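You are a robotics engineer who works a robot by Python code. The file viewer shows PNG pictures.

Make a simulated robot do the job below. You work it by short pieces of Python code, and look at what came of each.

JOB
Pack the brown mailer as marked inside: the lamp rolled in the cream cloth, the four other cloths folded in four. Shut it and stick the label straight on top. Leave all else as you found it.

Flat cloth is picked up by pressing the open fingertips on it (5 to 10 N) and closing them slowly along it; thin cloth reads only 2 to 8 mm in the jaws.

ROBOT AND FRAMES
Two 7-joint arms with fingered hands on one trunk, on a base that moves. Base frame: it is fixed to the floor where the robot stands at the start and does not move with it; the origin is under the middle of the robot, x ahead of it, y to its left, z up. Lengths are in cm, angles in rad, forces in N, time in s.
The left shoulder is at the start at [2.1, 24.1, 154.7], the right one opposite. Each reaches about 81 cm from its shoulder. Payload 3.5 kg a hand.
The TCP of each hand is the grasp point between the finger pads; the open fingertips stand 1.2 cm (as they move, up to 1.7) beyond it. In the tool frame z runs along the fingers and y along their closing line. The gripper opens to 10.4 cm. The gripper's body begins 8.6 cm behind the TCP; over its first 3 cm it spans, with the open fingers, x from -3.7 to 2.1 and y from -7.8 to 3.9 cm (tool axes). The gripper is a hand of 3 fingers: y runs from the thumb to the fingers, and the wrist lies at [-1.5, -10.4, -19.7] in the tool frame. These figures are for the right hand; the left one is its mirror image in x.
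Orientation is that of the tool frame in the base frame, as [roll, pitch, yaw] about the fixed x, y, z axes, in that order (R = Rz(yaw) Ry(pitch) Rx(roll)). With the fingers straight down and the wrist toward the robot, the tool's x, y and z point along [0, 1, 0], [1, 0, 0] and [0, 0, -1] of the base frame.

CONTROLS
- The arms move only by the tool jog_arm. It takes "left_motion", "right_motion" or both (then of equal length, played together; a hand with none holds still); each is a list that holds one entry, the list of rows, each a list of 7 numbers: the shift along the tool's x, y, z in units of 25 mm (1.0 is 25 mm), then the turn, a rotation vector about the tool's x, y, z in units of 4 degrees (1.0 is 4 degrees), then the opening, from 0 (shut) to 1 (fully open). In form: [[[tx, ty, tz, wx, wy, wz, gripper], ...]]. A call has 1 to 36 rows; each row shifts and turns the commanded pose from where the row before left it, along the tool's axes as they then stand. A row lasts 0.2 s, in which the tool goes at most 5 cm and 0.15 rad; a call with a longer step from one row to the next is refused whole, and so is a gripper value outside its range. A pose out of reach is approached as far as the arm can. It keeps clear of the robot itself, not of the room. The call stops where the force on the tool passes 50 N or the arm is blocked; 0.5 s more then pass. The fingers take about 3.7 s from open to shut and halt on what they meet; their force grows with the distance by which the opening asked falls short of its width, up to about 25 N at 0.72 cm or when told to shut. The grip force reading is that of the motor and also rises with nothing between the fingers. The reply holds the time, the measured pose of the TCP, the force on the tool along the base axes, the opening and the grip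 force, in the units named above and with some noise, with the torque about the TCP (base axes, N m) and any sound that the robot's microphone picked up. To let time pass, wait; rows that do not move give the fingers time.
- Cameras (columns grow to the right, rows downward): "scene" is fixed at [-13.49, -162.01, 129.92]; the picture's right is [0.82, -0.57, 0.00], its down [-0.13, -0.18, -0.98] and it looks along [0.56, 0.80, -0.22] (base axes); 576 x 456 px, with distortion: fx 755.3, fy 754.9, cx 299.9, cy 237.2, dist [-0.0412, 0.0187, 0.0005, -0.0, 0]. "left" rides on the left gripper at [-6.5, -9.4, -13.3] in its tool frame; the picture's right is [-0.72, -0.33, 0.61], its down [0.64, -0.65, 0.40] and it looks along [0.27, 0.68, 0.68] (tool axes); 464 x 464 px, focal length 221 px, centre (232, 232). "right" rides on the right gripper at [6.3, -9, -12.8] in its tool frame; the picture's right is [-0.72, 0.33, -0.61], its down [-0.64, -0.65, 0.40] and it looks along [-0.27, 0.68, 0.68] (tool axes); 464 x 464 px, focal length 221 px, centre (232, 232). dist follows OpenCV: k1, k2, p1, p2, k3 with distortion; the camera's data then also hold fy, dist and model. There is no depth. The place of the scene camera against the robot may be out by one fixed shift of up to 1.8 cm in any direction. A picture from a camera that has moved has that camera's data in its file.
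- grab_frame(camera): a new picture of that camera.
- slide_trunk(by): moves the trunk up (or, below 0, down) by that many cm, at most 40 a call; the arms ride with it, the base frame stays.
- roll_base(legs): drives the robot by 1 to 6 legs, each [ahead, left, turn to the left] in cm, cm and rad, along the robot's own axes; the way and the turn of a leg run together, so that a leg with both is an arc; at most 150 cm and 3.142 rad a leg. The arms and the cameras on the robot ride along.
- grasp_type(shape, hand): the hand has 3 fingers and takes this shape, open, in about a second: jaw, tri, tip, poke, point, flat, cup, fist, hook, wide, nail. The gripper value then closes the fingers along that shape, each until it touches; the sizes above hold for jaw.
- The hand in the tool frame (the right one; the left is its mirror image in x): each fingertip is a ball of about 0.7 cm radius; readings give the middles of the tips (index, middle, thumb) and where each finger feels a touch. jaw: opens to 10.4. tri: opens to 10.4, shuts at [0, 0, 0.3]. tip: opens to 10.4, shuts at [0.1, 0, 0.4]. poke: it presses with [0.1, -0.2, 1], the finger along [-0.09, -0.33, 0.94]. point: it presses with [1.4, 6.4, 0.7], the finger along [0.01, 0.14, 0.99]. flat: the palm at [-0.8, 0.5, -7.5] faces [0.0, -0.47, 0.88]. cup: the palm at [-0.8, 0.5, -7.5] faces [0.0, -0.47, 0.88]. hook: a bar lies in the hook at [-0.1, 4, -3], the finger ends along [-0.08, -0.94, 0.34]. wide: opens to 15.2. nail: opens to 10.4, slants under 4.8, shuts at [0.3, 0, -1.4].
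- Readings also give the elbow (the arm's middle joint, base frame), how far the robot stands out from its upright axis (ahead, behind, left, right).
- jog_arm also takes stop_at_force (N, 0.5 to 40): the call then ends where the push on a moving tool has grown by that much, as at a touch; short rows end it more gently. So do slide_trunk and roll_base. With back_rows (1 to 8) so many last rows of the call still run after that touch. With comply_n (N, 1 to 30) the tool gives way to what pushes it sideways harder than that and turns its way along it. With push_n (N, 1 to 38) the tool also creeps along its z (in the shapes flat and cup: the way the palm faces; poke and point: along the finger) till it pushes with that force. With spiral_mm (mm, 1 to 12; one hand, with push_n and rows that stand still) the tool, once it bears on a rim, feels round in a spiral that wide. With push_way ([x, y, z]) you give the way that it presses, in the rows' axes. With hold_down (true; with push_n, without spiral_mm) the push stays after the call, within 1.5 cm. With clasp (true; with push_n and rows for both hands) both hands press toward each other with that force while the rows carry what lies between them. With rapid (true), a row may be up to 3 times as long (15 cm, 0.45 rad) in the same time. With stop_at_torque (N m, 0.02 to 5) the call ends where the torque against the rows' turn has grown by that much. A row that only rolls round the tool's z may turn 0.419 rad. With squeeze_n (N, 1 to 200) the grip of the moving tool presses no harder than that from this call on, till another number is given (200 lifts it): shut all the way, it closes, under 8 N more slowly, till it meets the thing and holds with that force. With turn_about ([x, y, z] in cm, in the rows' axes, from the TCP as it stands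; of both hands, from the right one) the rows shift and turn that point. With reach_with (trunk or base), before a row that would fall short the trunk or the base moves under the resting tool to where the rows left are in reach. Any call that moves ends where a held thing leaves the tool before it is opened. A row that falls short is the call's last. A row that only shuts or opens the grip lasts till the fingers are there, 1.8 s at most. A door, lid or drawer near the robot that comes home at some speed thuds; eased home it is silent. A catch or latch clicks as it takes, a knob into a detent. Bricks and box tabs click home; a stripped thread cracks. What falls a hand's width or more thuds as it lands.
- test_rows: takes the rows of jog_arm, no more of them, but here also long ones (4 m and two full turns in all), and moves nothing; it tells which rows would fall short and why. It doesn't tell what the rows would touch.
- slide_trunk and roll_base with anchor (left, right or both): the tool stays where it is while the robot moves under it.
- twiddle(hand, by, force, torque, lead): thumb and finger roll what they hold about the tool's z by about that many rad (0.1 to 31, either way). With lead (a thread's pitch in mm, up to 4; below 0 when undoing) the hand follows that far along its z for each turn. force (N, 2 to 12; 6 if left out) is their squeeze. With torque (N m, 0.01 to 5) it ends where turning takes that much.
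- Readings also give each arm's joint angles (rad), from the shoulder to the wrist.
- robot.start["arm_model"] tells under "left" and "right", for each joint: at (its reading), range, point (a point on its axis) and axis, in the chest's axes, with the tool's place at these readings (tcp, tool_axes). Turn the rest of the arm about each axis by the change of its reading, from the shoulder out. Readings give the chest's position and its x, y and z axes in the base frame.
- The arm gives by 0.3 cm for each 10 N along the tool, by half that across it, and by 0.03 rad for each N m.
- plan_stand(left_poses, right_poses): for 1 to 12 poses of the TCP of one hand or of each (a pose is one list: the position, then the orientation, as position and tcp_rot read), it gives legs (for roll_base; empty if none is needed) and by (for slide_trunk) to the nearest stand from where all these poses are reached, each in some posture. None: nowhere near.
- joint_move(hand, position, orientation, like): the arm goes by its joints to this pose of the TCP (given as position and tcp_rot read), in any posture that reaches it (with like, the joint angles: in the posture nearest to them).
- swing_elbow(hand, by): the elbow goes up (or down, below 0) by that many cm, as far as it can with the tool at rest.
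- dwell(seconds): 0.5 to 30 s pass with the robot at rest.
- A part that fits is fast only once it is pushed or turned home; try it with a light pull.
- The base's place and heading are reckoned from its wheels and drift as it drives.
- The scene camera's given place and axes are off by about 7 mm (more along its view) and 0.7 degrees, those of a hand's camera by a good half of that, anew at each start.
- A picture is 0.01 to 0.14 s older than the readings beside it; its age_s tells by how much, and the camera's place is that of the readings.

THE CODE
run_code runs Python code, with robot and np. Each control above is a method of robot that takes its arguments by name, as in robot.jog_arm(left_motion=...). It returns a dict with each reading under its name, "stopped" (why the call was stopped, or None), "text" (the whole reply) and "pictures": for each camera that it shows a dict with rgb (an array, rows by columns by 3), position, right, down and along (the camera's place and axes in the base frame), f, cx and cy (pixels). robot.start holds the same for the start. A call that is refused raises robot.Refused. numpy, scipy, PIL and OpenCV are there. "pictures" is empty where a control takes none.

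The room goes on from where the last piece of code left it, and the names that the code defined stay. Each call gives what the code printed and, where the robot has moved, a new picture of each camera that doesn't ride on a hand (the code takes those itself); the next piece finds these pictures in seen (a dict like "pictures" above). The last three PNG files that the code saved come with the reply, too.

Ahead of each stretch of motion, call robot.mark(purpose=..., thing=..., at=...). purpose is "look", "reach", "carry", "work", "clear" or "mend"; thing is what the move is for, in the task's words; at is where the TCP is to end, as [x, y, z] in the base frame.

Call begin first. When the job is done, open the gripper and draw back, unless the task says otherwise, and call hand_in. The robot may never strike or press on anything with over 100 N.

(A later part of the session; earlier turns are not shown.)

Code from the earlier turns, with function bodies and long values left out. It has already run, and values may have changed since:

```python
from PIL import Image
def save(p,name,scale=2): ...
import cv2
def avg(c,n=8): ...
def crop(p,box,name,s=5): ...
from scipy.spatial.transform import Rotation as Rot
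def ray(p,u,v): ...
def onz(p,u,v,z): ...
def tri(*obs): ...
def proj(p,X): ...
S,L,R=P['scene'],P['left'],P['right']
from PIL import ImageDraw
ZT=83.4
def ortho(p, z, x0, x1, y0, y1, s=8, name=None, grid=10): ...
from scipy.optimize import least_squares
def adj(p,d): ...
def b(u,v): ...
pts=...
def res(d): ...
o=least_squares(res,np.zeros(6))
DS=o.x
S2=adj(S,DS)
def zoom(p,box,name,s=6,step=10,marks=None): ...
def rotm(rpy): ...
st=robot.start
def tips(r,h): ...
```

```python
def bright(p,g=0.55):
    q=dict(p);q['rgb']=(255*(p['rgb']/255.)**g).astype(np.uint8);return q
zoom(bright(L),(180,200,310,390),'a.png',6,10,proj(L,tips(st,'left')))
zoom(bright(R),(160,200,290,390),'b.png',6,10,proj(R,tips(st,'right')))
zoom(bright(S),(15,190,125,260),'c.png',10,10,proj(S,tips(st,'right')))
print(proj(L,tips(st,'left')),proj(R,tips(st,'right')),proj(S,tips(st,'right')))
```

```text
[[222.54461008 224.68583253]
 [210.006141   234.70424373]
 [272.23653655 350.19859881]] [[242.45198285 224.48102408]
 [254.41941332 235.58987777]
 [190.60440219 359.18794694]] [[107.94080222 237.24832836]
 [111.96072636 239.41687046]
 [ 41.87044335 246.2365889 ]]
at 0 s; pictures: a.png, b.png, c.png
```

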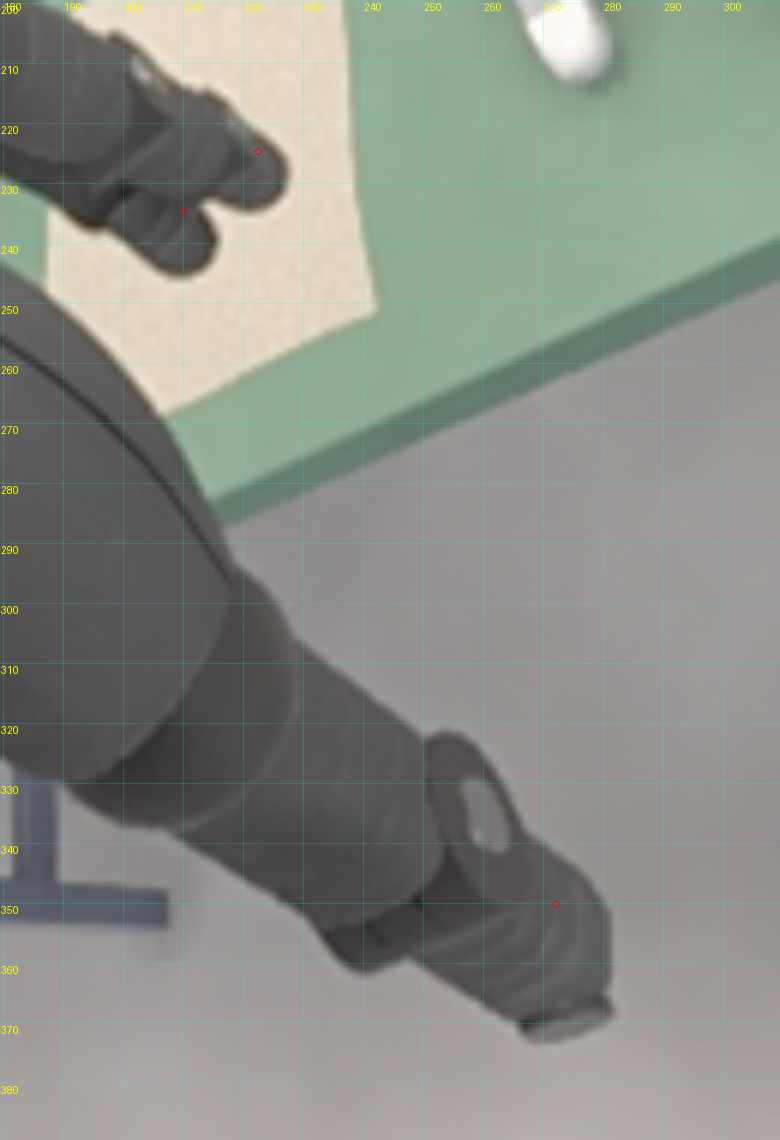

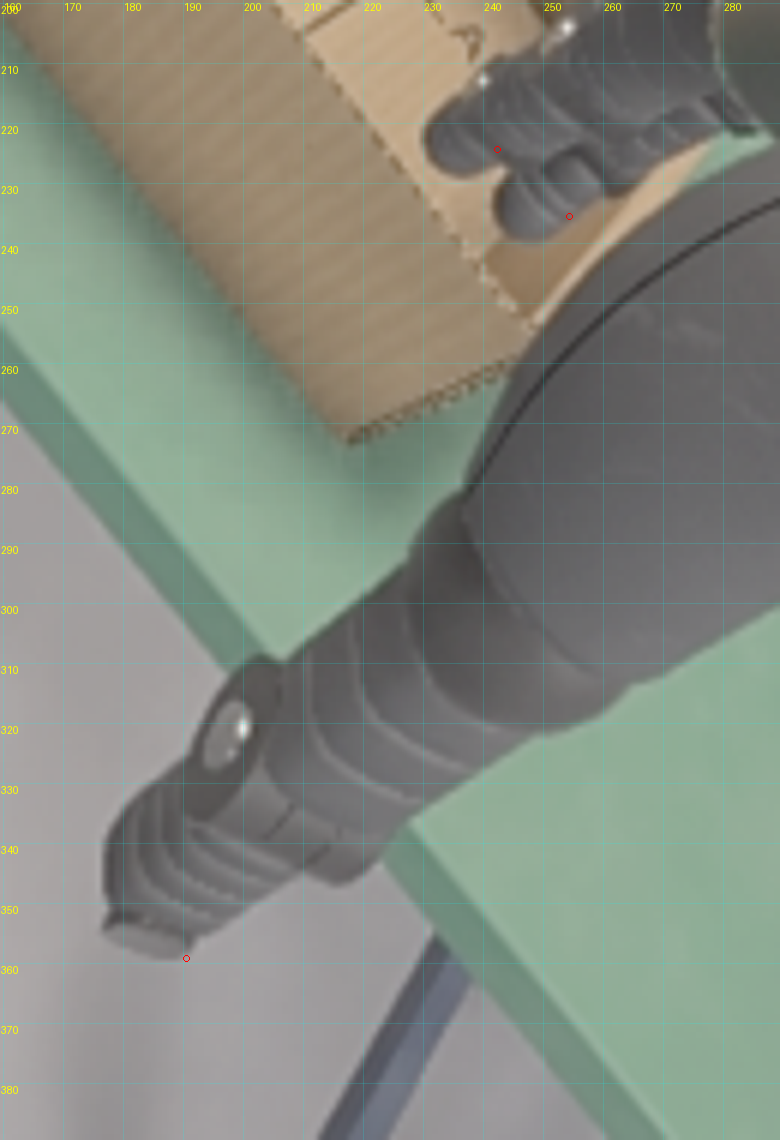

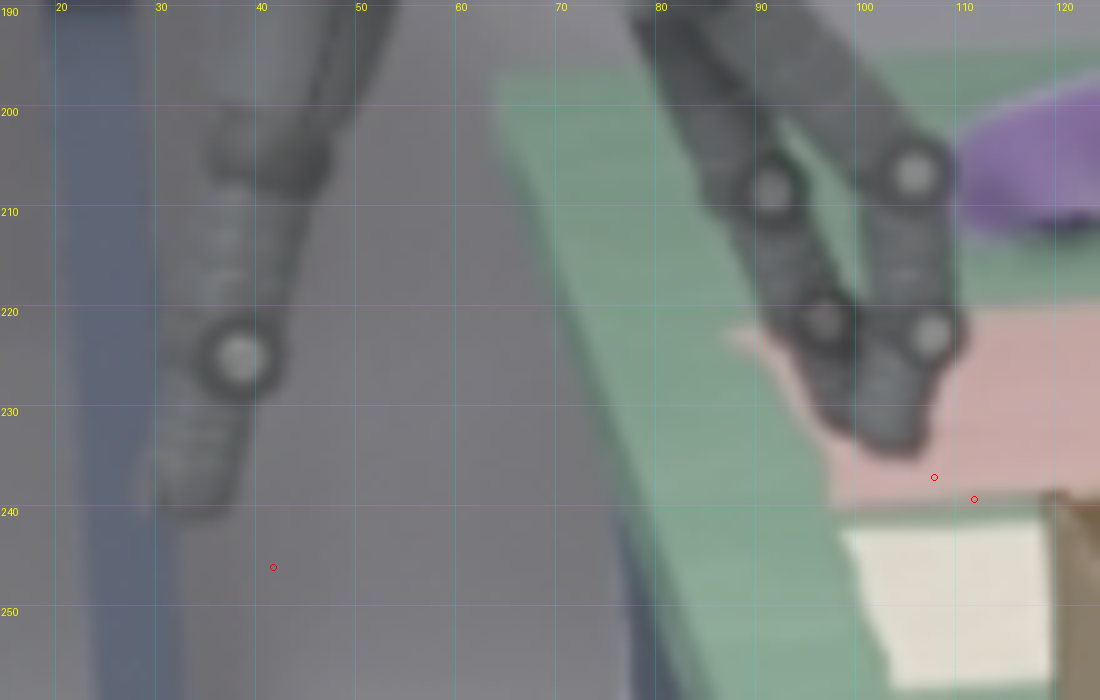

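```python
def adjc(p,d):
    # d in the camera's own axes
    q=dict(p);C=np.stack([p['right'],p['down'],p['along']],1)
    q['position']=np.array(p['position'])+C@d[:3]
    C2=C@Rot.from_rotvec(d[3:6]).as_matrix()
    q['right'],q['down'],q['along']=C2.T
    return q
obs=[ # name, height class, {cam:uv}
('FLb',0,{'L':(319.5,202.5),'R':(102,128.5)}),
('FLt',1,{'L':(302,176),'R':(114.5,84.5),'S':(119.5,239)}),
('BLt',1,{'L':(271,115),'R':(206,86)}),
('cNR',0,{'L':(242.3,251.2),'R':(8.5,28.2),'S':(103.7,258.3)}),
('cFR',0,{'L':(230.2,175.2),'R':(143.7,52.7)}),
('gNR',0,{'L':(223.3,159.5),'R':(167.5,52.8)}),
('gFR',0,{'L':(215.3,118.2),'S':(332.5,239.8)}),
('gFL',0,{'L':(171,158.5),'S':(299.3,222.5)}),
('yFR',0,{'L':(164.3,168),'S':(286,220)}),
('FRb',0,{'R':(217.3,273.3),'S':(141.7,319.3)}),
('FRt',1,{'R':(248,255),'S':(141,273)}),
('l1',None,{'L':(368.3,41.5),'R':(260.7,167)}),
('l2',None,{'L':(375.3,79.3),'R':(238.7,186)}),
('l3',None,{'L':(377.3,81.5),'R':(235.5,188)}),
('inBL',None,{'L':(292,138),'R':(187.5,120)}),
('dustL',None,{'L':(193.3,64.5),'S':(205,153.5)}),
]
known=[('L',tips(st,'left'),[(221,228),(209,239),(270,358)]),('R',tips(st,'right'),[(236.7,222),(248.3,233),(189,344)]),('S',tips(st,'right'),[(99.5,229),(103.5,231.5),(33.5,237.5)])]
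C0={'L':L,'R':R,'S':S}
X0=np.array([tri(*[(C0[c],*uv) for c,uv in o[2].items()])[0] for o in obs])
def res(x):
    C={c:adjc(C0[c],x[6*i:6*i+6]) for i,c in enumerate('LRS')}
    zs=x[18:20];X=x[20:].reshape(-1,3);r=[]
    for o,Xi in zip(obs,X):
        for c,uv in o[2].items(): r+=list((proj(C[c],Xi)[0]-uv)/0.7)
        if o[1] is not None: r.append((Xi[2]-zs[o[1]])/0.15)
    for c,T,uv in known: r+=list(((proj(C[c],T)-uv)/np.array([[1.5],[1.5],[3]])).ravel())
    for i in range(3): r+=list(x[6*i:6*i+3]/(0.35 if i<2 else 1.2))+list(x[6*i+3:6*i+6]/(0.006 if i<2 else 0.01))
    return np.array(r)
o=least_squares(res,np.concatenate([np.zeros(18),[83.4,92],X0.ravel()]))
np.set_printoptions(precision=3,suppress=True,linewidth=150)
print(o.x[:18].reshape(3,6),o.x[18:20],np.sqrt(np.mean(o.fun**2)),abs(o.fun).max())
for ob,X in zip(obs,o.x[20:].reshape(-1,3)): print(ob[0],X.round(2))
DC={'left':o.x[:6],'right':o.x[6:12],'scene':o.x[12:18]}
cov=np.linalg.inv(o.jac.T@o.jac);print(np.sqrt(np.diag(cov))[:20])
```

```text
[[ 0.026 -0.421 -0.052 -0.001  0.007 -0.001]
 [ 0.429  0.22  -0.989  0.    -0.001  0.002]
 [ 0.124  1.706 -0.381  0.003  0.011 -0.006]] [85.075 93.242] 0.511174859226655 2.824639467492509
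FLb [ 44.64 -14.85  85.04]
FLt [ 44.56 -14.89  93.23]
BLt [ 64.41 -20.07  93.2 ]
cNR [47.52  2.94 85.01]
cFR [70.76 -3.99 85.11]
gNR [79.39 -4.98 85.09]
gFR [103.89 -11.42  85.12]
gFL [110.17  12.51  85.05]
yFR [108.7   17.17  85.09]
FRb [ 36.83 -43.33  85.1 ]
FRt [ 37.08 -42.96  93.3 ]
l1 [ 58.82 -38.68  92.77]
l2 [ 58.9  -38.66  85.36]
l3 [ 58.06 -38.41  85.15]
inBL [ 63.25 -20.92  85.54]
dustL [ 65.57 -14.11 109.94]
[0.117 0.121 0.19  0.004 0.004 0.004 0.12  0.121 0.18  0.004 0.004 0.003 0.656 0.488 0.968 0.003 0.004 0.005 0.225 0.184]
at 0 s; pictures: none, as the robot has not moved
```

```python
ZT=85.0
Lc,Rc,Sc=adjc(L,DC['left']),adjc(R,DC['right']),adjc(S,DC['scene'])
e=[onz(Lc,213,282.5,ZT),onz(Lc,463,167.5,ZT),onz(Rc,0,56.5,ZT),onz(Rc,188,288,ZT),onz(Sc,63.5,197,ZT),onz(Sc,155,455,ZT)]
e=np.array(e);print(e);k=np.polyfit(e[:4,1],e[:4,0],1);print(k,np.degrees(np.arctan(k[0])))
TH=-np.arctan(k[0])
RT=Rot.from_euler('z',TH).as_matrix()   # table axes -> base
def T2B(X): return np.array(X,float)@RT.T
def B2T(X): return np.array(X,float)@RT
def camT(p):
    q=dict(p)
    for k in('position','right','down','along'): q[k]=B2T(p[k])
    return q
print(B2T(e))
LT,RTc,ST=camT(Lc),camT(Rc),camT(Sc)
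ortho(ST,ZT,25,125,-100,110,6,'a.png');ortho(LT,ZT,25,125,-50,70,9,'b.png');ortho(RTc,ZT,25,125,-100,40,8,'c.png')
for ob,X in zip(obs,o.x[20:].reshape(-1,3)): print(ob[0],B2T(X).round(2))
```

```text
[[ 46.115  12.485  85.   ]
 [ 34.21  -30.23   85.   ]
 [ 42.356  -1.213  85.   ]
 [ 31.727 -40.148  85.   ]
 [ 67.463  92.619  85.   ]
 [ 18.413 -88.851  85.   ]]
[ 0.275 42.669] 15.387597374434597
[[ 41.149  24.274  85.   ]
 [ 41.005 -20.069  85.   ]
 [ 41.159  10.069  85.   ]
 [ 41.242 -30.29   85.   ]
 [ 40.469 107.2    85.   ]
 [ 41.33  -80.78   85.   ]]
FLb [46.98 -2.47 85.04]
FLt [46.91 -2.53 93.23]
BLt [67.43 -2.25 93.2 ]
cNR [45.04 15.45 85.01]
cFR [69.28 14.93 85.11]
gNR [77.87 16.27 85.09]
gFR [103.2   16.55  85.12]
gFL [102.91  41.29  85.05]
yFR [100.25  45.4   85.09]
FRb [ 47.01 -32.    85.1 ]
FRt [ 47.15 -31.58  93.3 ]
l1 [ 66.98 -21.69  92.77]
l2 [ 67.05 -21.65  85.36]
l3 [ 66.17 -21.62  85.15]
inBL [66.53 -3.39 85.54]
dustL [ 66.96   3.8  109.94]
at 0 s; pictures: a.png, b.png, c.png
```

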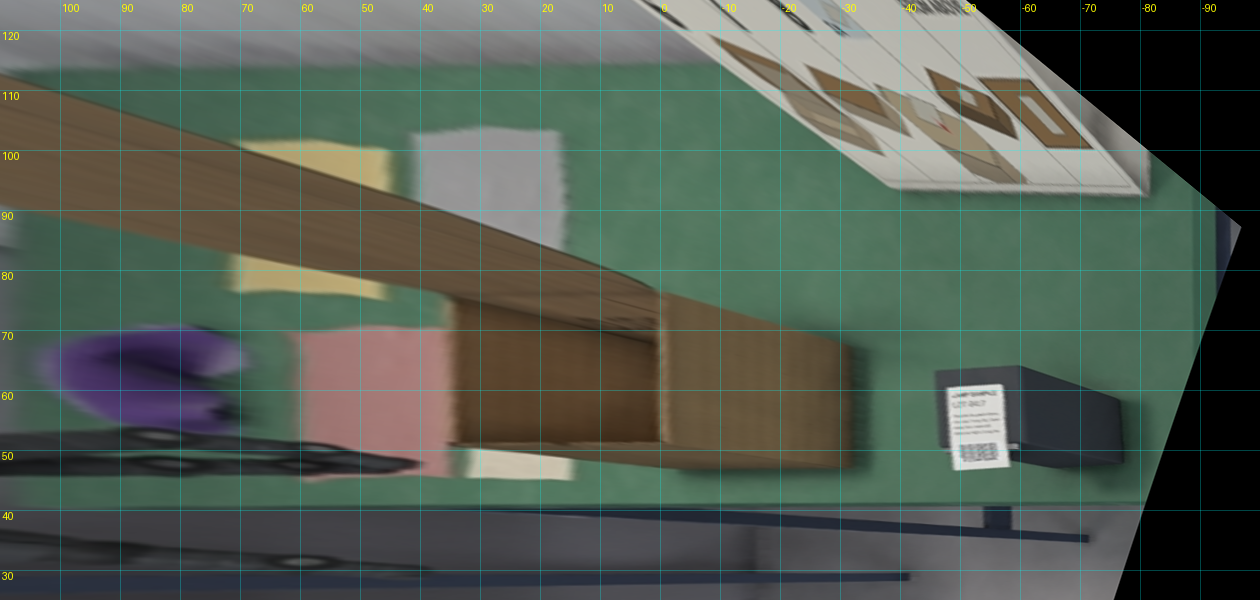

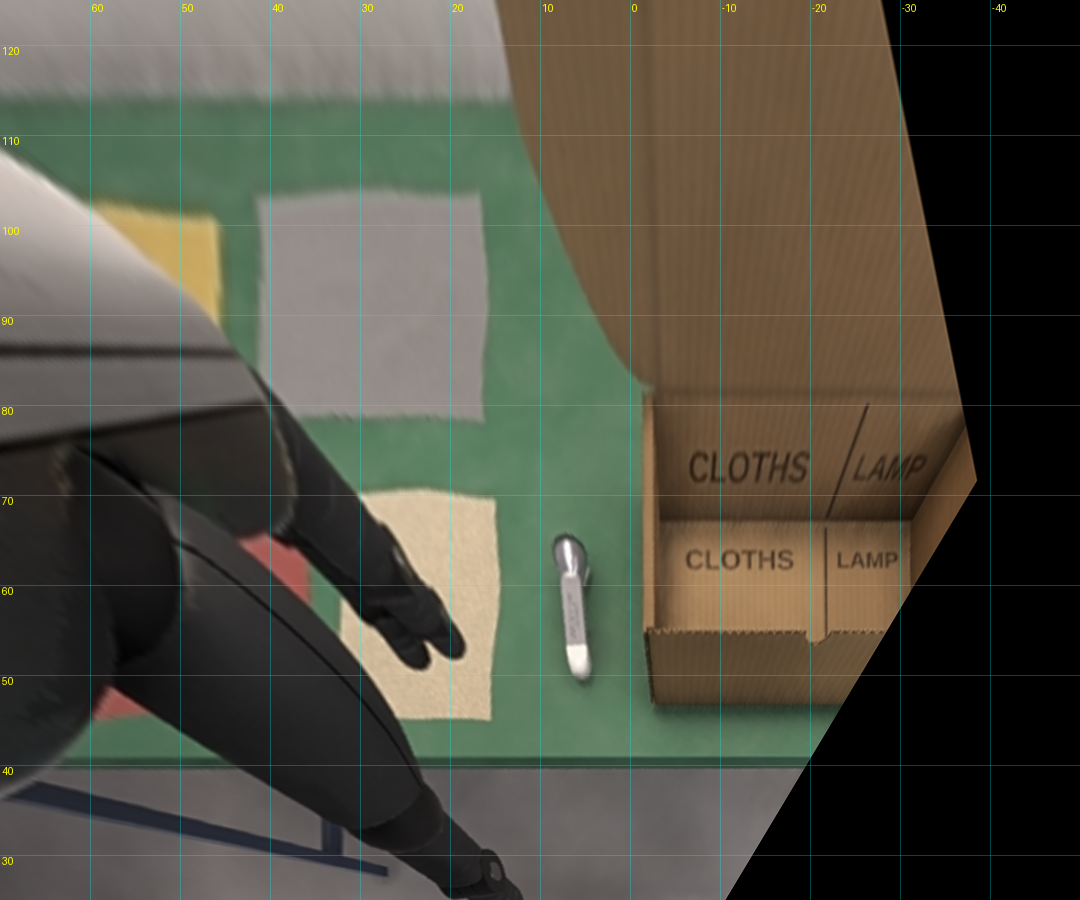

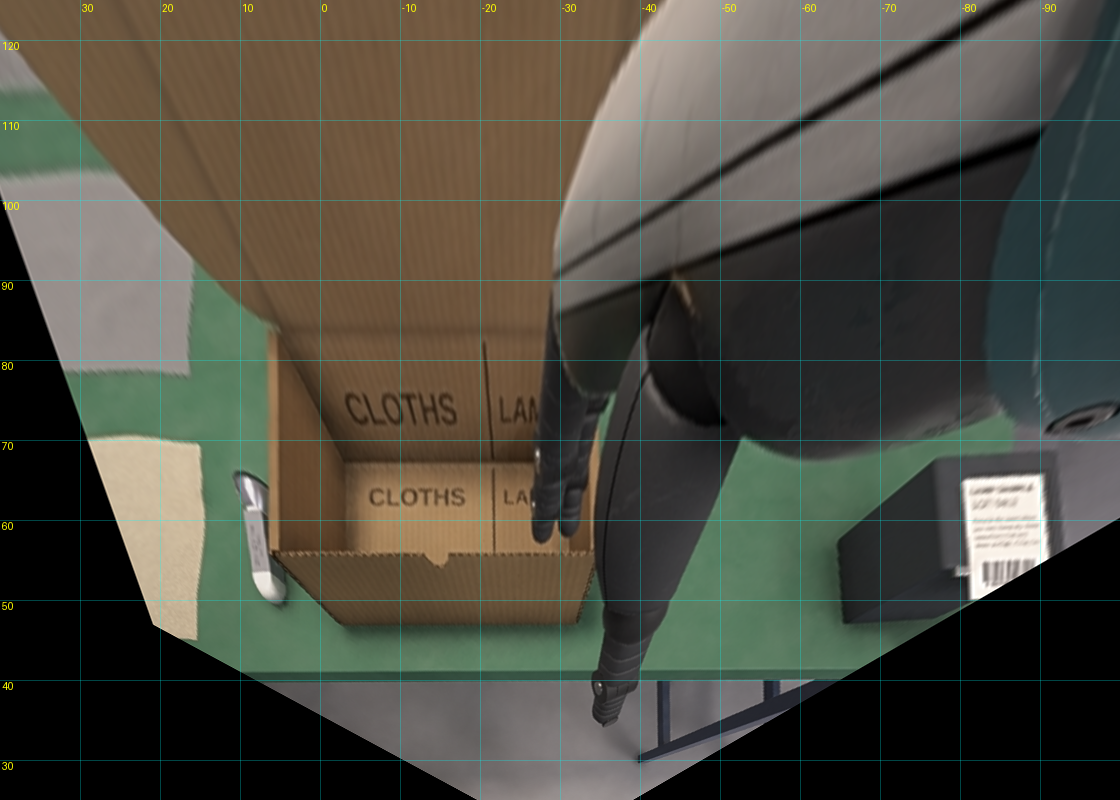

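```python
def oriT(yaw=0,tilt=0,side=0):
    # tool axes in table frame. yaw: finger-side heading (deg, left +); tilt>0: fingers point more forward (wrist lower); side: roll about the closing line
    R0=np.array([[0,1,0],[1,0,0],[0,0,-1]],float).T
    return Rot.from_euler('z',yaw,degrees=True).as_matrix()@Rot.from_euler('y',-tilt,degrees=True).as_matrix()@Rot.from_euler('x',side,degrees=True).as_matrix()@R0
def pose6(pT,RTl): return [float(x) for x in list(T2B(pT))+list(Rot.from_matrix(RT@RTl).as_euler('xyz'))]
def ps(**k):
    r=robot.plan_stand(**k); print(r['text'])
    return r
r=ps(right_poses=[pose6([56,6.5,86.5],oriT(90)),pose6([52,23.5,86.5],oriT(0)),pose6([68,23.5,86.5],oriT(0)),pose6([57,-26,87],oriT(90))])
print(r)
for u in (70,80,90,100):
    r=ps(right_poses=[pose6([u,18,86],oriT(0))],left_poses=[pose6([u,40,86],oriT(0))])
```

```text
legs: [[22.5, 7.5, 0.0]]
by: -30.0
{'stopped': None, 'text': 'legs: [[22.5, 7.5, 0.0]]\nby: -30.0', 'legs': [[22.5, 7.5, 0.0]], 'by': -30.0, 'pictures': {}}
legs: [[15.0, 0.0, 0.0]]
by: -40.0
legs: [[30.0, 0.0, 0.0]]
by: -30.0
legs: [[37.5, 15.0, 0.0], [0.0, 0.0, -0.262]]
by: -30.0
legs: None
by: None
at 0 s; pictures: scene
```

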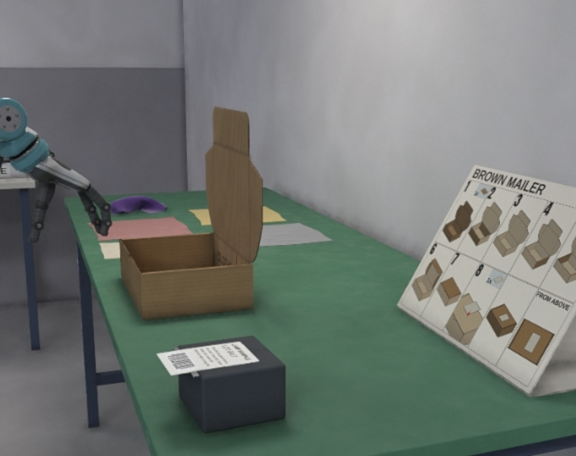

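```python
AM=robot.start['arm_model']
print(AM['right']['tool_axes'])
def fk(h,q):
    m=AM[h];Rr=np.eye(3);t=np.zeros(3);ax=[];pt=[]
    for i in range(7):
        a=np.array(m['axis'][i]);p=np.array(m['point'][i])
        ax.append(Rr@a);pt.append(Rr@p+t)
        Ri=Rot.from_rotvec(a/np.linalg.norm(a)*(q[i]-m['at'][i])).as_matrix()
        t=Rr@(p-Ri@p)+t;Rr=Rr@Ri
    return Rr@np.array(m['tcp'])+t,Rr@np.array(m['tool_axes']).T,np.array(ax),np.array(pt)
def ik(h,p,Rm,q0=None,it=60):
    m=AM[h];lo,hi=np.array(m['range']).T;q=np.array(m['at'] if q0 is None else q0,float);mid=(lo+hi)/2
    for k in range(it):
        P_,R_,ax,pt=fk(h,q)
        e=np.concatenate([(p-P_)/30,Rot.from_matrix(Rm@R_.T).as_rotvec()])
        J=np.concatenate([np.cross(ax,P_-pt).T/30,ax.T])
        Ji=J.T@np.linalg.inv(J@J.T+0.003*np.eye(6))
        g=-((q-mid)/((hi-lo)/2))**5*0.3*(k<it-10)
        dq=Ji@e+(np.eye(7)-Ji@J)@g
        dq*=min(1,0.4/max(abs(dq).max(),1e-9));q=np.clip(q+dq,lo,hi)
    P_,R_,ax,pt=fk(h,q)
    return q,np.linalg.norm(p-P_),np.linalg.norm(Rot.from_matrix(Rm@R_.T).as_rotvec()),min((q-lo).min(),(hi-q).min()),pt[3]
def chk(h,stand,pT,Rm,q0=None):
    q,ep,er,mg,el=ik(h,np.array(pT,float)-stand,Rm,q0)
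    print(h,pT,'err %.1f %.2f margin %.2f'%(ep,er,mg),q.round(2),'elbow',(el+stand).round(0));return q
for stand in ([18,28,122],[22,30,122]):
    stand=np.array(stand,float);print(stand)
    for yaw in(90,-90): chk('right',stand,[56,6.5,86.5],oriT(yaw))
    chk('left',stand,[56,6.5,86.5],oriT(-90))
    for u in(47,70,80): chk('right',stand,[u,23,86.5],oriT(0))
    for yaw in(90,-90): chk('right',stand,[57,-26,87],oriT(yaw))
    chk('right',stand,[57,-12,87],oriT(-90))
    chk('left',stand,[47,59,86.5],oriT(0));chk('left',stand,[78,69,86.5],oriT(0));chk('right',stand,[78,47,86.5],oriT(20))
```

```text
[[-0.0009, 1.0, -0.0009], [1.0, 0.0009, 0.0035], [0.0035, -0.0009, -1.0]]
[ 18.  28. 122.]
right [56, 6.5, 86.5] err 0.0 0.00 margin 0.75 [ 0.67  0.92 -0.88  1.76  1.61 -1.2  -1.02] elbow [ 34. -19. 107.]
right [56, 6.5, 86.5] err 0.0 0.00 margin 0.03 [ 0.22 -0.37 -0.13  1.82 -1.09 -1.98  1.27] elbow [29. 15. 95.]
left [56, 6.5, 86.5] err 0.0 0.00 margin 0.16 [ 1.07 -0.24 -1.4   0.99  1.28 -0.94 -0.46] elbow [ 45.  42. 109.]
right [47, 23, 86.5] err 0.0 0.00 margin 0.21 [-0.16 -0.04 -0.74  2.31 -0.53 -1.65  0.49] elbow [17.  7. 92.]
right [70, 23, 86.5] err 0.0 0.00 margin 0.57 [ 0.74  0.18 -0.92  1.52  0.19 -1.43  0.89] elbow [ 42.   1. 101.]
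right [80, 23, 86.5] err 0.0 0.00 margin 0.43 [ 1.02  0.03 -0.99  0.88  0.37 -1.1   0.78] elbow [ 47.   6. 108.]
right [57, -26, 87] err 0.0 0.00 margin 0.26 [ 1.    0.94 -0.86  0.44  1.76 -1.74 -2.16] elbow [ 37. -19. 113.]
right [57, -26, 87] err 0.0 0.00 margin 0.38 [ 0.52 -0.03  0.72  1.67 -0.81 -1.53  0.66] elbow [37.  3. 97.]
right [57, -12, 87] err 0.0 0.00 margin 0.21 [ 0.34 -0.19  0.35  1.87 -0.91 -1.76  0.9 ] elbow [32.  9. 95.]
left [47, 59, 86.5] err 0.0 0.00 margin 0.03 [-0.09  1.46 -0.63  2.48  0.23 -1.    1.35] elbow [ 22.  82. 117.]
left [78, 69, 86.5] err 0.0 0.00 margin 0.99 [ 0.84  0.69 -0.65  1.02  0.86 -0.95  0.08] elbow [ 40.  70. 107.]
right [78, 47, 86.5] err 10.2 0.13 margin 0.03 [ 1.1  -0.37 -0.98  0.45  0.29 -0.92  0.64] elbow [ 45.  17. 111.]
[ 22.  30. 122.]
right [56, 6.5, 86.5] err 0.0 0.00 margin 0.61 [ 0.51  1.04 -0.77  1.91  1.62 -1.17 -1.02] elbow [ 34. -19. 108.]
right [56, 6.5, 86.5] err 0.0 0.00 margin 0.04 [ 0.08 -0.36 -0.13  2.01 -1.11 -1.97  1.19] elbow [29. 17. 94.]
left [56, 6.5, 86.5] err 0.0 0.00 margin 0.14 [ 1.04 -0.26 -1.44  1.1   1.17 -0.94 -0.3 ] elbow [ 49.  43. 108.]
right [47, 23, 86.5] err 0.0 0.00 margin 0.07 [-0.32  0.01 -0.75  2.44 -0.59 -1.61  0.46] elbow [16.  8. 93.]
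right [70, 23, 86.5] err 0.0 0.00 margin 0.48 [ 0.58  0.22 -0.81  1.74  0.1  -1.53  0.83] elbow [42.  1. 98.]
right [80, 23, 86.5] err 0.0 0.00 margin 0.56 [ 0.87  0.15 -0.91  1.23  0.29 -1.26  0.8 ] elbow [ 48.   4. 104.]
right [57, -26, 87] err 0.0 0.00 margin 0.29 [ 0.83  1.1  -0.81  0.66  1.87 -1.72 -2.13] elbow [ 37. -20. 113.]
right [57, -26, 87] err 0.0 0.00 margin 0.39 [ 0.46 -0.01  0.79  1.78 -0.75 -1.53  0.56] elbow [39.  4. 96.]
right [57, -12, 87] err 0.0 0.00 margin 0.22 [ 0.24 -0.18  0.4   2.02 -0.87 -1.75  0.82] elbow [34. 10. 94.]
left [47, 59, 86.5] err 4.1 0.09 margin 0.00 [-0.11  1.49 -0.77  2.51  0.05 -1.09  1.49] elbow [ 26.  84. 117.]
left [78, 69, 86.5] err 0.0 0.00 margin 1.02 [ 0.7   0.81 -0.65  1.33  0.81 -0.99  0.28] elbow [ 40.  75. 107.]
right [78, 47, 86.5] err 10.8 0.14 margin 0.00 [ 1.19 -0.4  -1.29  0.23  0.66 -0.79  0.62] elbow [ 49.  20. 113.]
at 0 s; pictures: none, as the robot has not moved
```

```python
for z in (135,131,128):
    for h in('left','right'):
        chk(h,np.array([0.1,0,z]),st[h+'_position'],rotm(st[h+'_tcp_rot']))
zoom(bright(L,0.7),(300,320,464,464),'a.png',5,0)
for z in(20,30,40): print(onz(L,358,420,z),onz(L,410,356,z),onz(L,460,362,z))
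for stand in ([22,28,131],):
    stand=np.array(stand,float);print(stand)
    for yaw in(90,-90): chk('right',stand,[56,6.5,86.5],oriT(yaw))
    chk('left',stand,[56,6.5,86.5],oriT(-90))
    for u in(47,70,80): chk('right',stand,[u,23,86.5],oriT(0))
    for yaw in(90,-90): chk('right',stand,[57,-26,87],oriT(yaw))
    chk('right',stand,[57,-12,87],oriT(-90))
    chk('left',stand,[47,59,86.5],oriT(0));chk('left',stand,[78,69,86.5],oriT(0));chk('right',stand,[78,47,86.5],oriT(20))
```

```text
left [28.12, -3.72, 106.65] err 0.0 0.00 margin 0.05 [-0.05 -0.35 -0.94  2.19 -0.78 -1.86  0.45] elbow [  2.  12. 107.]
right [26.56, -36.95, 100.97] err 0.0 0.00 margin 0.05 [-0.58  0.45  0.52  2.47  0.66 -1.34  0.07] elbow [-10. -39. 111.]
left [28.12, -3.72, 106.65] err 0.6 0.02 margin 0.00 [ 0.04 -0.4  -0.96  2.23 -0.81 -2.    0.39] elbow [  5.  10. 104.]
right [26.56, -36.95, 100.97] err 1.1 0.03 margin 0.00 [-0.59  0.59  0.59  2.51  0.75 -1.42  0.2 ] elbow [ -9. -42. 110.]
left [28.12, -3.72, 106.65] err 3.0 0.10 margin 0.00 [ 0.09 -0.4  -0.95  2.24 -0.86 -2.01  0.3 ] elbow [  6.  10. 101.]
right [26.56, -36.95, 100.97] err 2.5 0.08 margin 0.00 [-0.59  0.69  0.66  2.51  0.85 -1.46  0.3 ] elbow [ -8. -45. 108.]
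[14.649 19.37  20.   ] [22.689 -6.557 20.   ] [ 16.388 -16.251  20.   ]
[15.043 16.413 30.   ] [22.278 -6.919 30.   ] [ 16.608 -15.642  30.   ]
[15.436 13.456 40.   ] [21.867 -7.28  40.   ] [ 16.827 -15.033  40.   ]
[ 22.  28. 131.]
right [56, 6.5, 86.5] err 0.0 0.00 margin 0.80 [ 0.43  0.89 -0.85  1.71  1.5  -1.06 -1.15] elbow [ 34. -18. 113.]
right [56, 6.5, 86.5] err 0.0 0.00 margin 0.14 [ 0.01 -0.26 -0.2   1.76 -0.93 -1.85  1.53] elbow [ 27.  12. 102.]
left [56, 6.5, 86.5] err 0.0 0.00 margin 0.14 [ 0.85 -0.26 -1.41  0.92  1.11 -0.83 -0.52] elbow [ 46.  41. 113.]
right [47, 23, 86.5] err 0.0 0.00 margin 0.37 [-0.26  0.17 -0.84  2.14 -0.56 -1.39  0.8 ] elbow [ 18.   1. 101.]
right [70, 23, 86.5] err 0.0 0.00 margin 0.56 [ 0.5   0.16 -0.88  1.48 -0.02 -1.27  0.89] elbow [ 40.   1. 105.]
right [80, 23, 86.5] err 0.0 0.00 margin 0.43 [ 0.83  0.03 -0.98  0.9   0.2  -0.98  0.86] elbow [ 47.   5. 112.]
right [57, -26, 87] err 0.1 0.00 margin 0.17 [ 0.85  0.83 -0.66  0.2   1.6  -1.65 -2.4 ] elbow [ 42. -17. 118.]
right [57, -26, 87] err 0.0 0.00 margin 0.49 [ 0.21  0.09  0.57  1.62 -0.57 -1.46  0.94] elbow [ 32.  -0. 102.]
right [57, -12, 87] err 0.0 0.00 margin 0.33 [ 0.07 -0.07  0.25  1.82 -0.72 -1.66  1.18] elbow [ 29.   5. 101.]
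left [47, 59, 86.5] err 0.0 0.00 margin 0.21 [-0.16  1.32 -0.88  2.3  -0.16 -0.91  1.51] elbow [ 24.  81. 121.]
left [78, 69, 86.5] err 0.0 0.00 margin 0.99 [ 0.68  0.73 -0.75  1.02  0.89 -0.71  0.14] elbow [ 41.  71. 114.]
right [78, 47, 86.5] err 10.5 0.12 margin 0.01 [ 0.89 -0.39 -0.81  0.43 -0.01 -0.81  0.66] elbow [ 46.  17. 116.]
at 0 s; pictures: a.png
```

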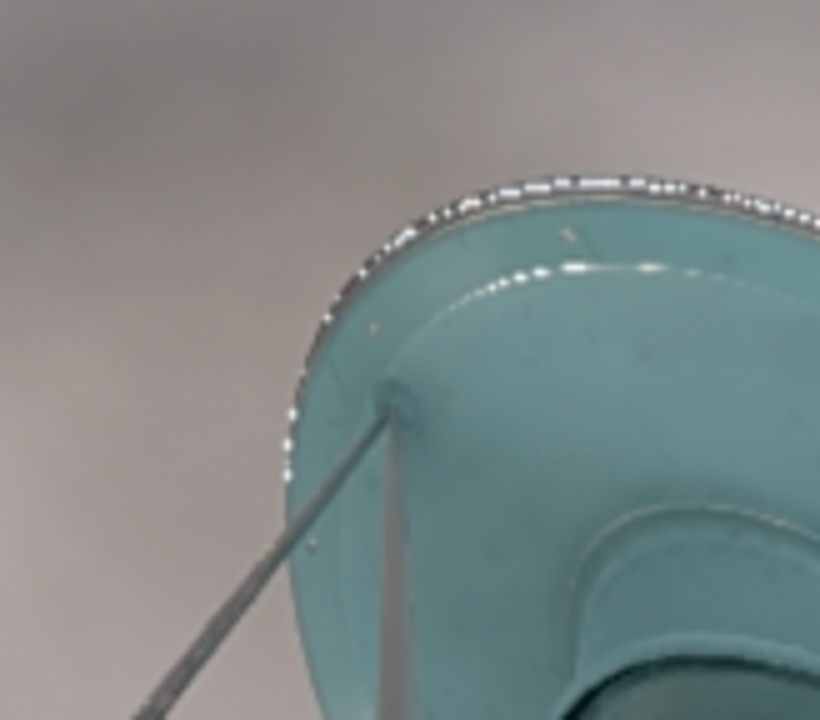

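```python
from scipy.interpolate import PchipInterpolator
import time
last=dict(robot.start)
GR={'left':1.0,'right':1.0}
def upd(r,show=True):
    global last
    last={**last,**{k:v for k,v in r.items() if k!='pictures'}}
    if show: status(r)
    return r
def cur(h): return B2T(last[h+'_position']),RT.T@rotm(last[h+'_tcp_rot'])
def status(r):
    print('t',r.get('t'),'stopped:',r.get('stopped'))
    for h in('left','right'):
        p,Rm=cur(h)
        print(' ',h,p.round(2),'z',Rm[:,2].round(2),'y',Rm[:,1].round(2),'F',B2T(last[h+'_force']).round(1),'gap',last[h+'_finger_gap'],'gf',last[h+'_grasp_force'],'elb',B2T(last[h+'_elbow']).round(0))
    skip=('t:','left_position','right_position','left_tcp','right_tcp','left_force:','right_force:','left_moment','right_moment','left_finger_gap','right_finger_gap','left_grasp','right_grasp','left_shape','right_shape','left_fingertips','right_fingertips','left_joint','right_joint','left_elbow','right_elbow','trunk travel','robot x','stands out','chest','at ')
    for l in r['text'].split('\n'):
        if not l.startswith(skip): print('  >',l)
def mark(purpose,thing,pT): robot.mark(purpose=purpose,thing=thing,at=[float(x) for x in T2B(pT).round(1)])
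def shot(c,n=3):
    p=avg(c,n); return camT(adjc(p,DC[c]))
def standT():
    x,y,h=last['robot x, y, heading']; return B2T([x,y,0])[:2],h-TH
def drive_to(u,v,head=0,**kw):
    (u0,v0),h0=standT(); d=np.array([u-u0,v-v0]); dh=head-h0
    # constant twist leg
    hm=h0+dh/2; k=1 if abs(dh)<1e-4 else (dh/2)/np.sin(dh/2)
    a=k*(np.cos(hm)*d[0]+np.sin(hm)*d[1]); l=k*(-np.sin(hm)*d[0]+np.cos(hm)*d[1])
    r=upd(robot.roll_base(legs=[[float(a),float(l),float(dh)]],**kw)); print('stand',standT(),last['chest position']); return r
mark('reach','lamp',cur('left')[0])
r=upd(robot.slide_trunk(by=-20,anchor='both'))
print(r['text'])
```

```text
t 0.8 stopped: None
  left [ 28.11   3.88 106.67] z [ 0.  0. -1.] y [0.96 0.26 0.  ] F [-0.1 -0.   0.1] gap 10.36 gf 0.0 elb [ -0.  24. 123.]
  right [ 35.43 -28.57 100.99] z [ 0.  0. -1.] y [0.96 0.27 0.  ] F [-0.6 -0.1 -0.3] gap 10.36 gf 0.0 elb [  1. -42. 131.]
  > left hand out of reach, approached as far as the arm can: row 1
t: 0.8
left_position: [28.13, -3.72, 106.67]
left_tcp_rot: [3.14, 0.0, 1.569]
left_force: [-0.1, 0.0, 0.1]
left_moment: [0.0, 0.01, 0.01]
left_finger_gap: 10.36
left_grasp_force: 0.0
left_shape: jaw
left_fingertips: [[-0.54, 5.8, 0.32], [1.13, 5.94, 0.3], [-0.01, -5.81, 0.23]]
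left_joint angles: [0.096, 0.056, -1.134, 1.791, -0.476, -1.496, 1.112]
left_elbow: [6.1, 23.1, 123.4]
left hand out of reach, approached as far as the arm can: row 1
right_position: [26.58, -36.95, 100.99]
right_tcp_rot: [3.14, 0.0, 1.571]
right_force: [-0.6, 0.1, -0.3]
right_moment: [0.0, -0.09, -0.01]
right_finger_gap: 10.36
right_grasp_force: 0.0
right_shape: jaw
right_fingertips: [[0.58, 5.85, 0.3], [-1.09, 5.94, 0.39], [0.01, -5.9, 0.22]]
right_joint angles: [-0.599, 0.576, 0.056, 1.902, 0.384, -0.642, 0.223]
right_elbow: [-9.8, -40.6, 131.0]
trunk travel left (down, up): [-62.9, 12.5]
robot x, y, heading: [-0.03, -0.41, 0.002]
stands out: [36.0, 24.0, 31.0, 47.0]
chest position: [0.12, -0.01, 153.44]
chest axes: [[1.0, 0.0, -0.0034], [0.0, 1.0, 0.0], [0.0034, 0.0, 1.0]]
at 1 s; pictures: scene
```

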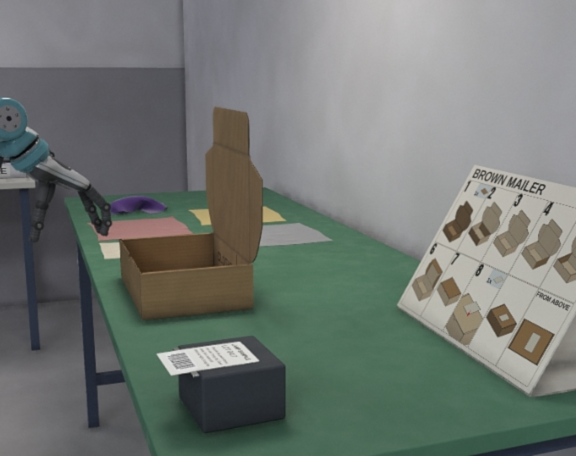

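```python
def plan(ways,speed=3.0,rot=0.11,nmin=2,ease=True,n=None):
    # ways: {hand:[(p,R,g),...]} same count; returns {hand:rows}; speed cm/row, rot rad/row
    K={};cost=None
    for h,w in ways.items():
        p0,R0=cur(h);ps_=[p0];Rs=[R0];gs=[GR[h]]
        for x in w:
            ps_.append(ps_[-1] if x[0] is None else np.array(x[0],float))
            Rs.append(Rs[-1] if len(x)<2 or x[1] is None else x[1])
            gs.append(gs[-1] if len(x)<3 or x[2] is None else x[2])
        c=np.array([max(np.linalg.norm(ps_[i+1]-ps_[i])/speed,Rot.from_matrix(Rs[i+1]@Rs[i].T).magnitude()/rot,abs(gs[i+1]-gs[i])/0.06,0.3) for i in range(len(w))])
        cost=c if cost is None else np.maximum(cost,c);K[h]=(np.array(ps_),Rs,np.array(gs))
    kn=np.concatenate([[0],np.cumsum(cost)])
    N=n or max(nmin,int(np.ceil(kn[-1]+(2 if ease else 0))))
    while True:
        w=np.ones(N)
        if ease and N>=4: w[0]=w[-1]=0.35;w[1]=w[-2]=0.75
        s=np.concatenate([[0],np.cumsum(w)])/w.sum()*kn[-1]
        out={};ok=True;TR={}
        for h,(pp,Rs,gs) in K.items():
            Pp=PchipInterpolator(kn,pp)(s);G=np.interp(s,kn,gs)
            Rmid=Rs[len(Rs)//2]
            rv=PchipInterpolator(kn,np.array([Rot.from_matrix(R_@Rmid.T).as_rotvec() for R_ in Rs]))(s)
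            RR=Rot.from_rotvec(rv).as_matrix()@Rmid;rows=[]
            for i in range(N):
                d=RR[i].T@(Pp[i+1]-Pp[i]);w_=Rot.from_matrix(RR[i].T@RR[i+1]).as_rotvec()
                if np.linalg.norm(d)>4.9 or np.linalg.norm(w_)>0.147: ok=False
                rows.append([float(x) for x in list(d/2.5)+list(np.degrees(w_)/4)+[np.clip(G[i+1],0,1)]])
            out[h]=rows;TR[h]=(Pp,RR)
        if ok: break
        N+=1
    global TRAJ;TRAJ=TR
    return out
def test(rows):
    r=robot.test_rows(**{h+'_motion':[x[:36]] for h,x in rows.items()});print('TEST',len(list(rows.values())[0]),'rows:',r['text']);return r
def run(rows,show=True,**kw):
    N=len(list(rows.values())[0])
    for i in range(0,N,36):
        r=upd(robot.jog_arm(**{h+'_motion':[x[i:i+36]] for h,x in rows.items()},**kw),show)
        for h,x in rows.items(): GR[h]=x[min(i+35,N-1)][6]
        if r['stopped']: break
    return r
def go(left=None,right=None,speed=3.0,rot=0.11,dry=False,ease=True,n=None,hold=0,show=True,**kw):
    ways={h:w for h,w in(('left',left),('right',right)) if w}
    rows=plan(ways,speed,rot,ease=ease,n=n)
    for h in rows: rows[h]+=[[0,0,0,0,0,0,rows[h][-1][6]]]*hold
    return test(rows) if dry else run(rows,show,**kw)
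def gap(g): return g/10.36
a=np.degrees(-TH)
wl=[(B2T([33,22,131]),oriT(a),None)];wr=[(B2T([32,-16,131]),oriT(a+45),gap(7))]
r=go(wl,wr,speed=3.5,dry=True);print(r.keys())
```

```text
TEST 13 rows: left hand would fall short: row 9, 10, 11, 12, 13 (row 9: joint 4 at its end (1 is at the shoulder); short by 1.9 cm and 0.0 rad; the last pose is in reach with the trunk moved by 10.0 cm; with reach_with the robot looks for a place from which the rows are in reach)
right hand would fall short: row 10 (row 10: joint 4 at its end (1 is at the shoulder); short by 1.2 cm and 0.017 rad; another posture of the arm reaches the last pose; with reach_with the robot looks for a place from which the rows are in reach)
left fingertips at the last pose, as now bent (base frame): [[38.8, 21.4, 130.7], [38.9, 23.1, 130.6], [27.1, 22.0, 130.8]]
right fingertips at the last pose, as now bent (base frame): [[35.7, -11.4, 130.7], [36.9, -12.6, 130.6], [27.8, -20.1, 130.8]]
dict_keys(['stopped', 'text', 'left hand would fall short', 'right hand would fall short', 'left fingertips at the last pose, as now bent (base frame)', 'right fingertips at the last pose, as now bent (base frame)', 'pictures'])
at 1 s; pictures: scene
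```

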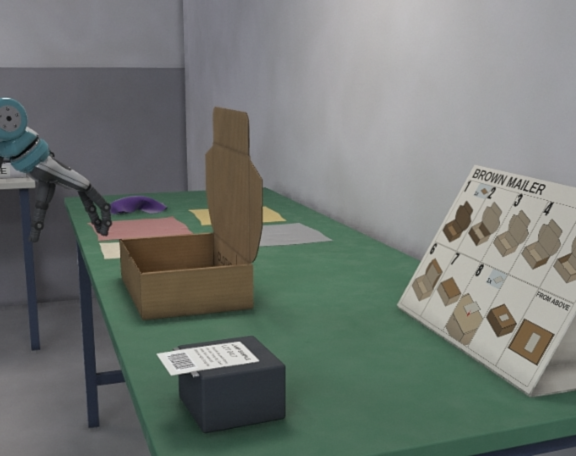

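```python
wl=[(B2T([39,22,128]),oriT(a),None)];wr=[(B2T([35,-13,126]),oriT(a+50),gap(7))]
r=go(wl,wr,speed=3.5,dry=True)
```

```text
TEST 13 rows: every row is in reach
left fingertips at the last pose, as now bent (base frame): [[44.8, 21.4, 127.7], [44.9, 23.1, 127.6], [33.1, 22.0, 127.8]]
right fingertips at the last pose, as now bent (base frame): [[38.2, -8.1, 125.6], [39.6, -9.2, 125.5], [31.2, -17.5, 125.7]]
at 1 s; pictures: scene
```

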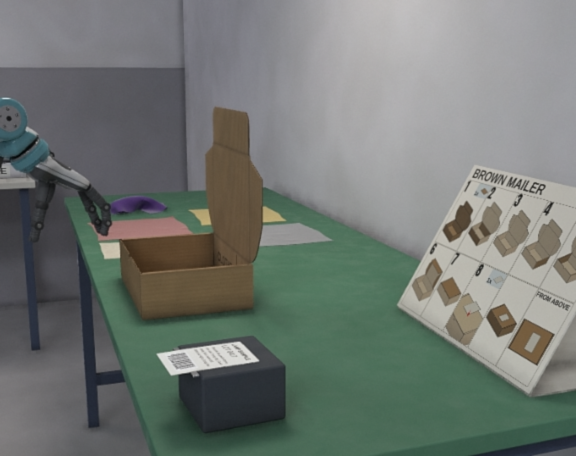

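```python
mark('reach','lamp',wr[0][0])
go(wl,wr,speed=3.5)
mark('reach','lamp',np.array(wr[0][0])-[0,0,21])
r=upd(robot.slide_trunk(by=-21));print(last['chest position'],last['chest axes'],last['stands out'])
Lp,Rp=shot('left'),shot('right');save(Lp,'a.png');save(Rp,'b.png')
```

```text
t 3.9 stopped: None
  left [ 31.75  31.59 128.06] z [-0.  0. -1.] y [0.96 0.27 0.  ] F [ 0.5 -0.2  0.1] gap 10.36 gf 0.0 elb [  3.  42. 130.]
  right [ 37.17  -3.24 125.96] z [-0. -0. -1.] y [ 0.41  0.91 -0.  ] F [ 0.4  0.  -0.3] gap 6.54 gf 0.1 elb [ 24. -35. 131.]
  > left joints allow a turn about the tool's z of: [4.189, -0.349]
  > right joints allow a turn about the tool's z of: [0.873, -3.665]
t 7.0 stopped: None
  left [ 31.74  31.52 107.13] z [ 0.  0. -1.] y [0.96 0.27 0.  ] F [ 0.2 -0.3  0.4] gap 10.36 gf 0.0 elb [  4.  41. 108.]
  right [ 37.15  -3.24 104.96] z [-0. -0. -1.] y [ 0.42  0.91 -0.  ] F [-0.1  0.2  0.2] gap 6.83 gf 0.0 elb [ 27. -38. 113.]
[1.84, -0.0, 132.46] [[0.9986, 0.0, -0.052], [0.0, 1.0, 0.0], [0.052, 0.0, 0.9986]] [46.0, 24.0, 46.0, 51.0]
at 7 s; pictures: scene, a.png, b.png
```

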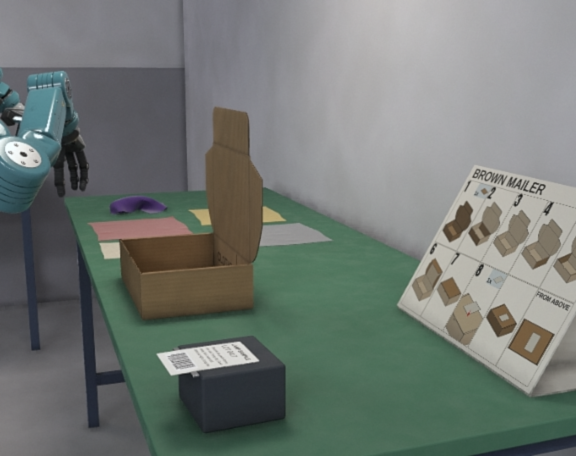

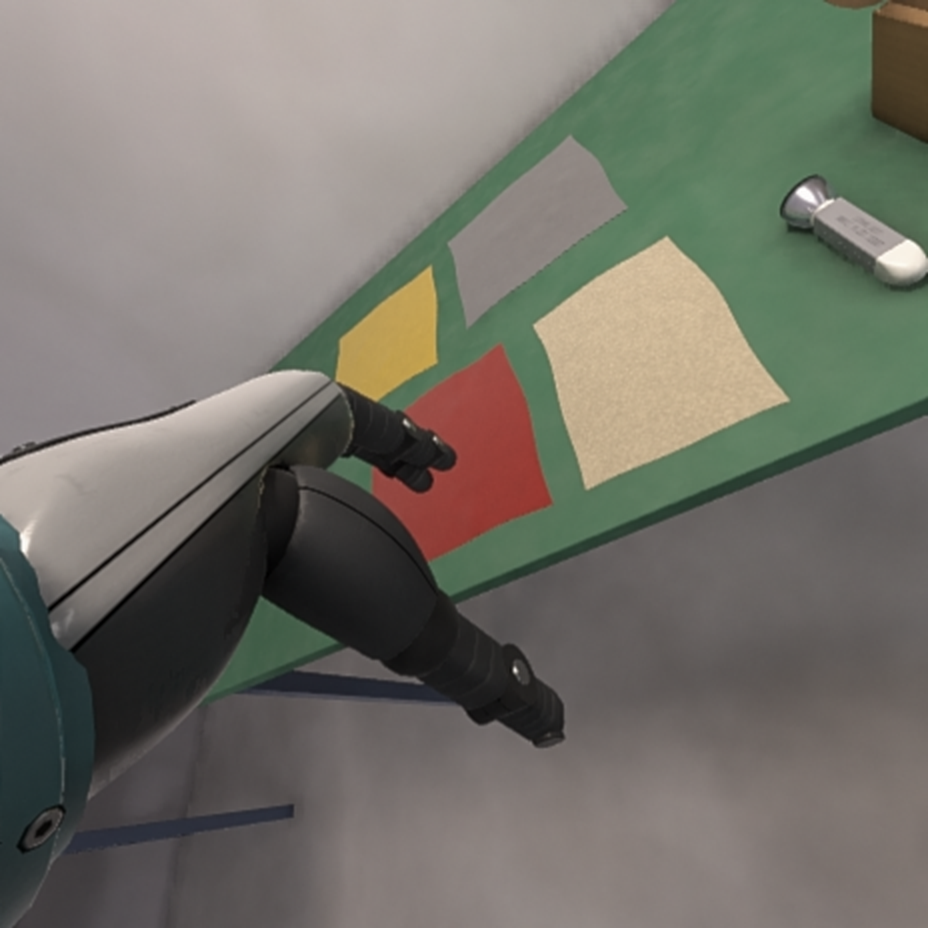

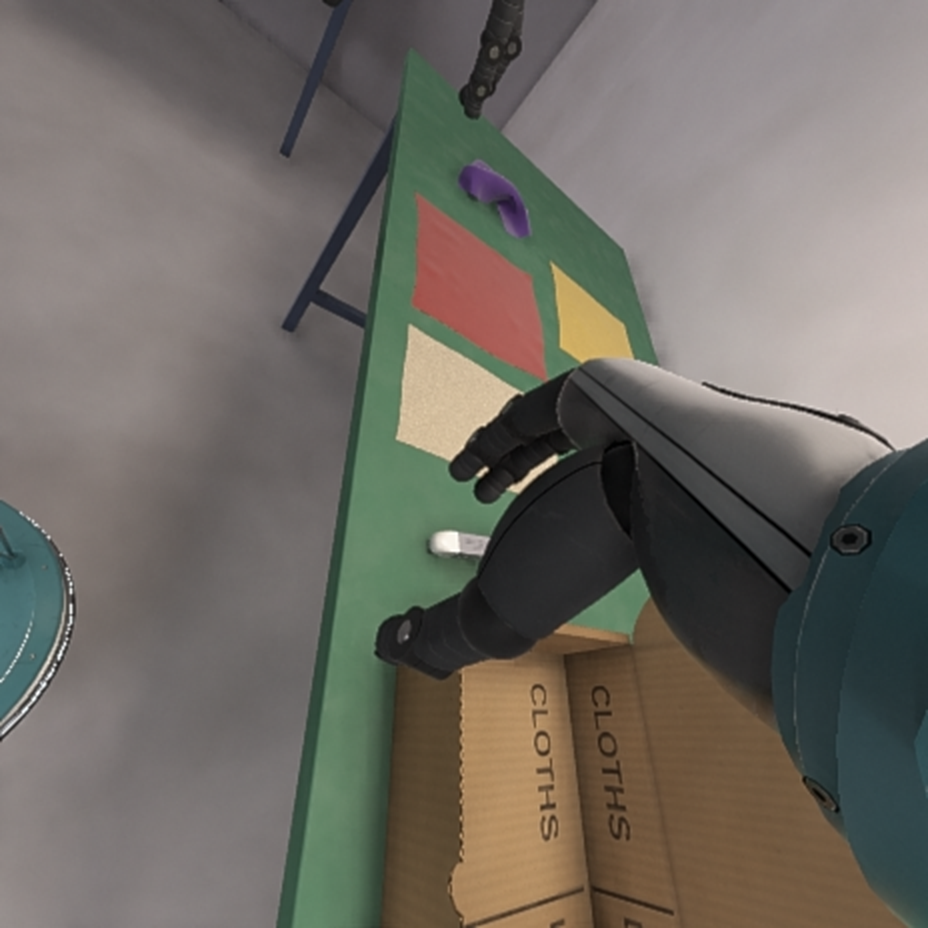

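```python
Lp1,Rp1=Lp,Rp
mark('reach','lamp',[55,7.4,105])
drive_to(20,20)
Lp,Rp=shot('left'),shot('right');save(Rp,'a.png')
ortho(Lp,ZT,35,115,-10,100,10,'b.png',5);ortho(Rp,ZT,35,115,-20,90,10,'c.png',5)
```

```text
t 9.4 stopped: None
  left [ 59.26  42.16 107.05] z [ 0.  0. -1.] y [ 1. -0.  0.] F [-0.1 -0.2  0.2] gap 10.36 gf 0.1 elb [ 35.  59. 108.]
  right [ 55.12   7.23 104.93] z [-0. -0. -1.] y [ 0.64  0.76 -0.  ] F [0.2 0.6 0.1] gap 6.83 gf 0.0 elb [ 36. -23. 112.]
stand (array([20.026, 20.281]), np.float64(-0.0004357618448815881)) [26.65, 13.73, 132.45]
at 9 s; pictures: scene, a.png, b.png, c.png
```

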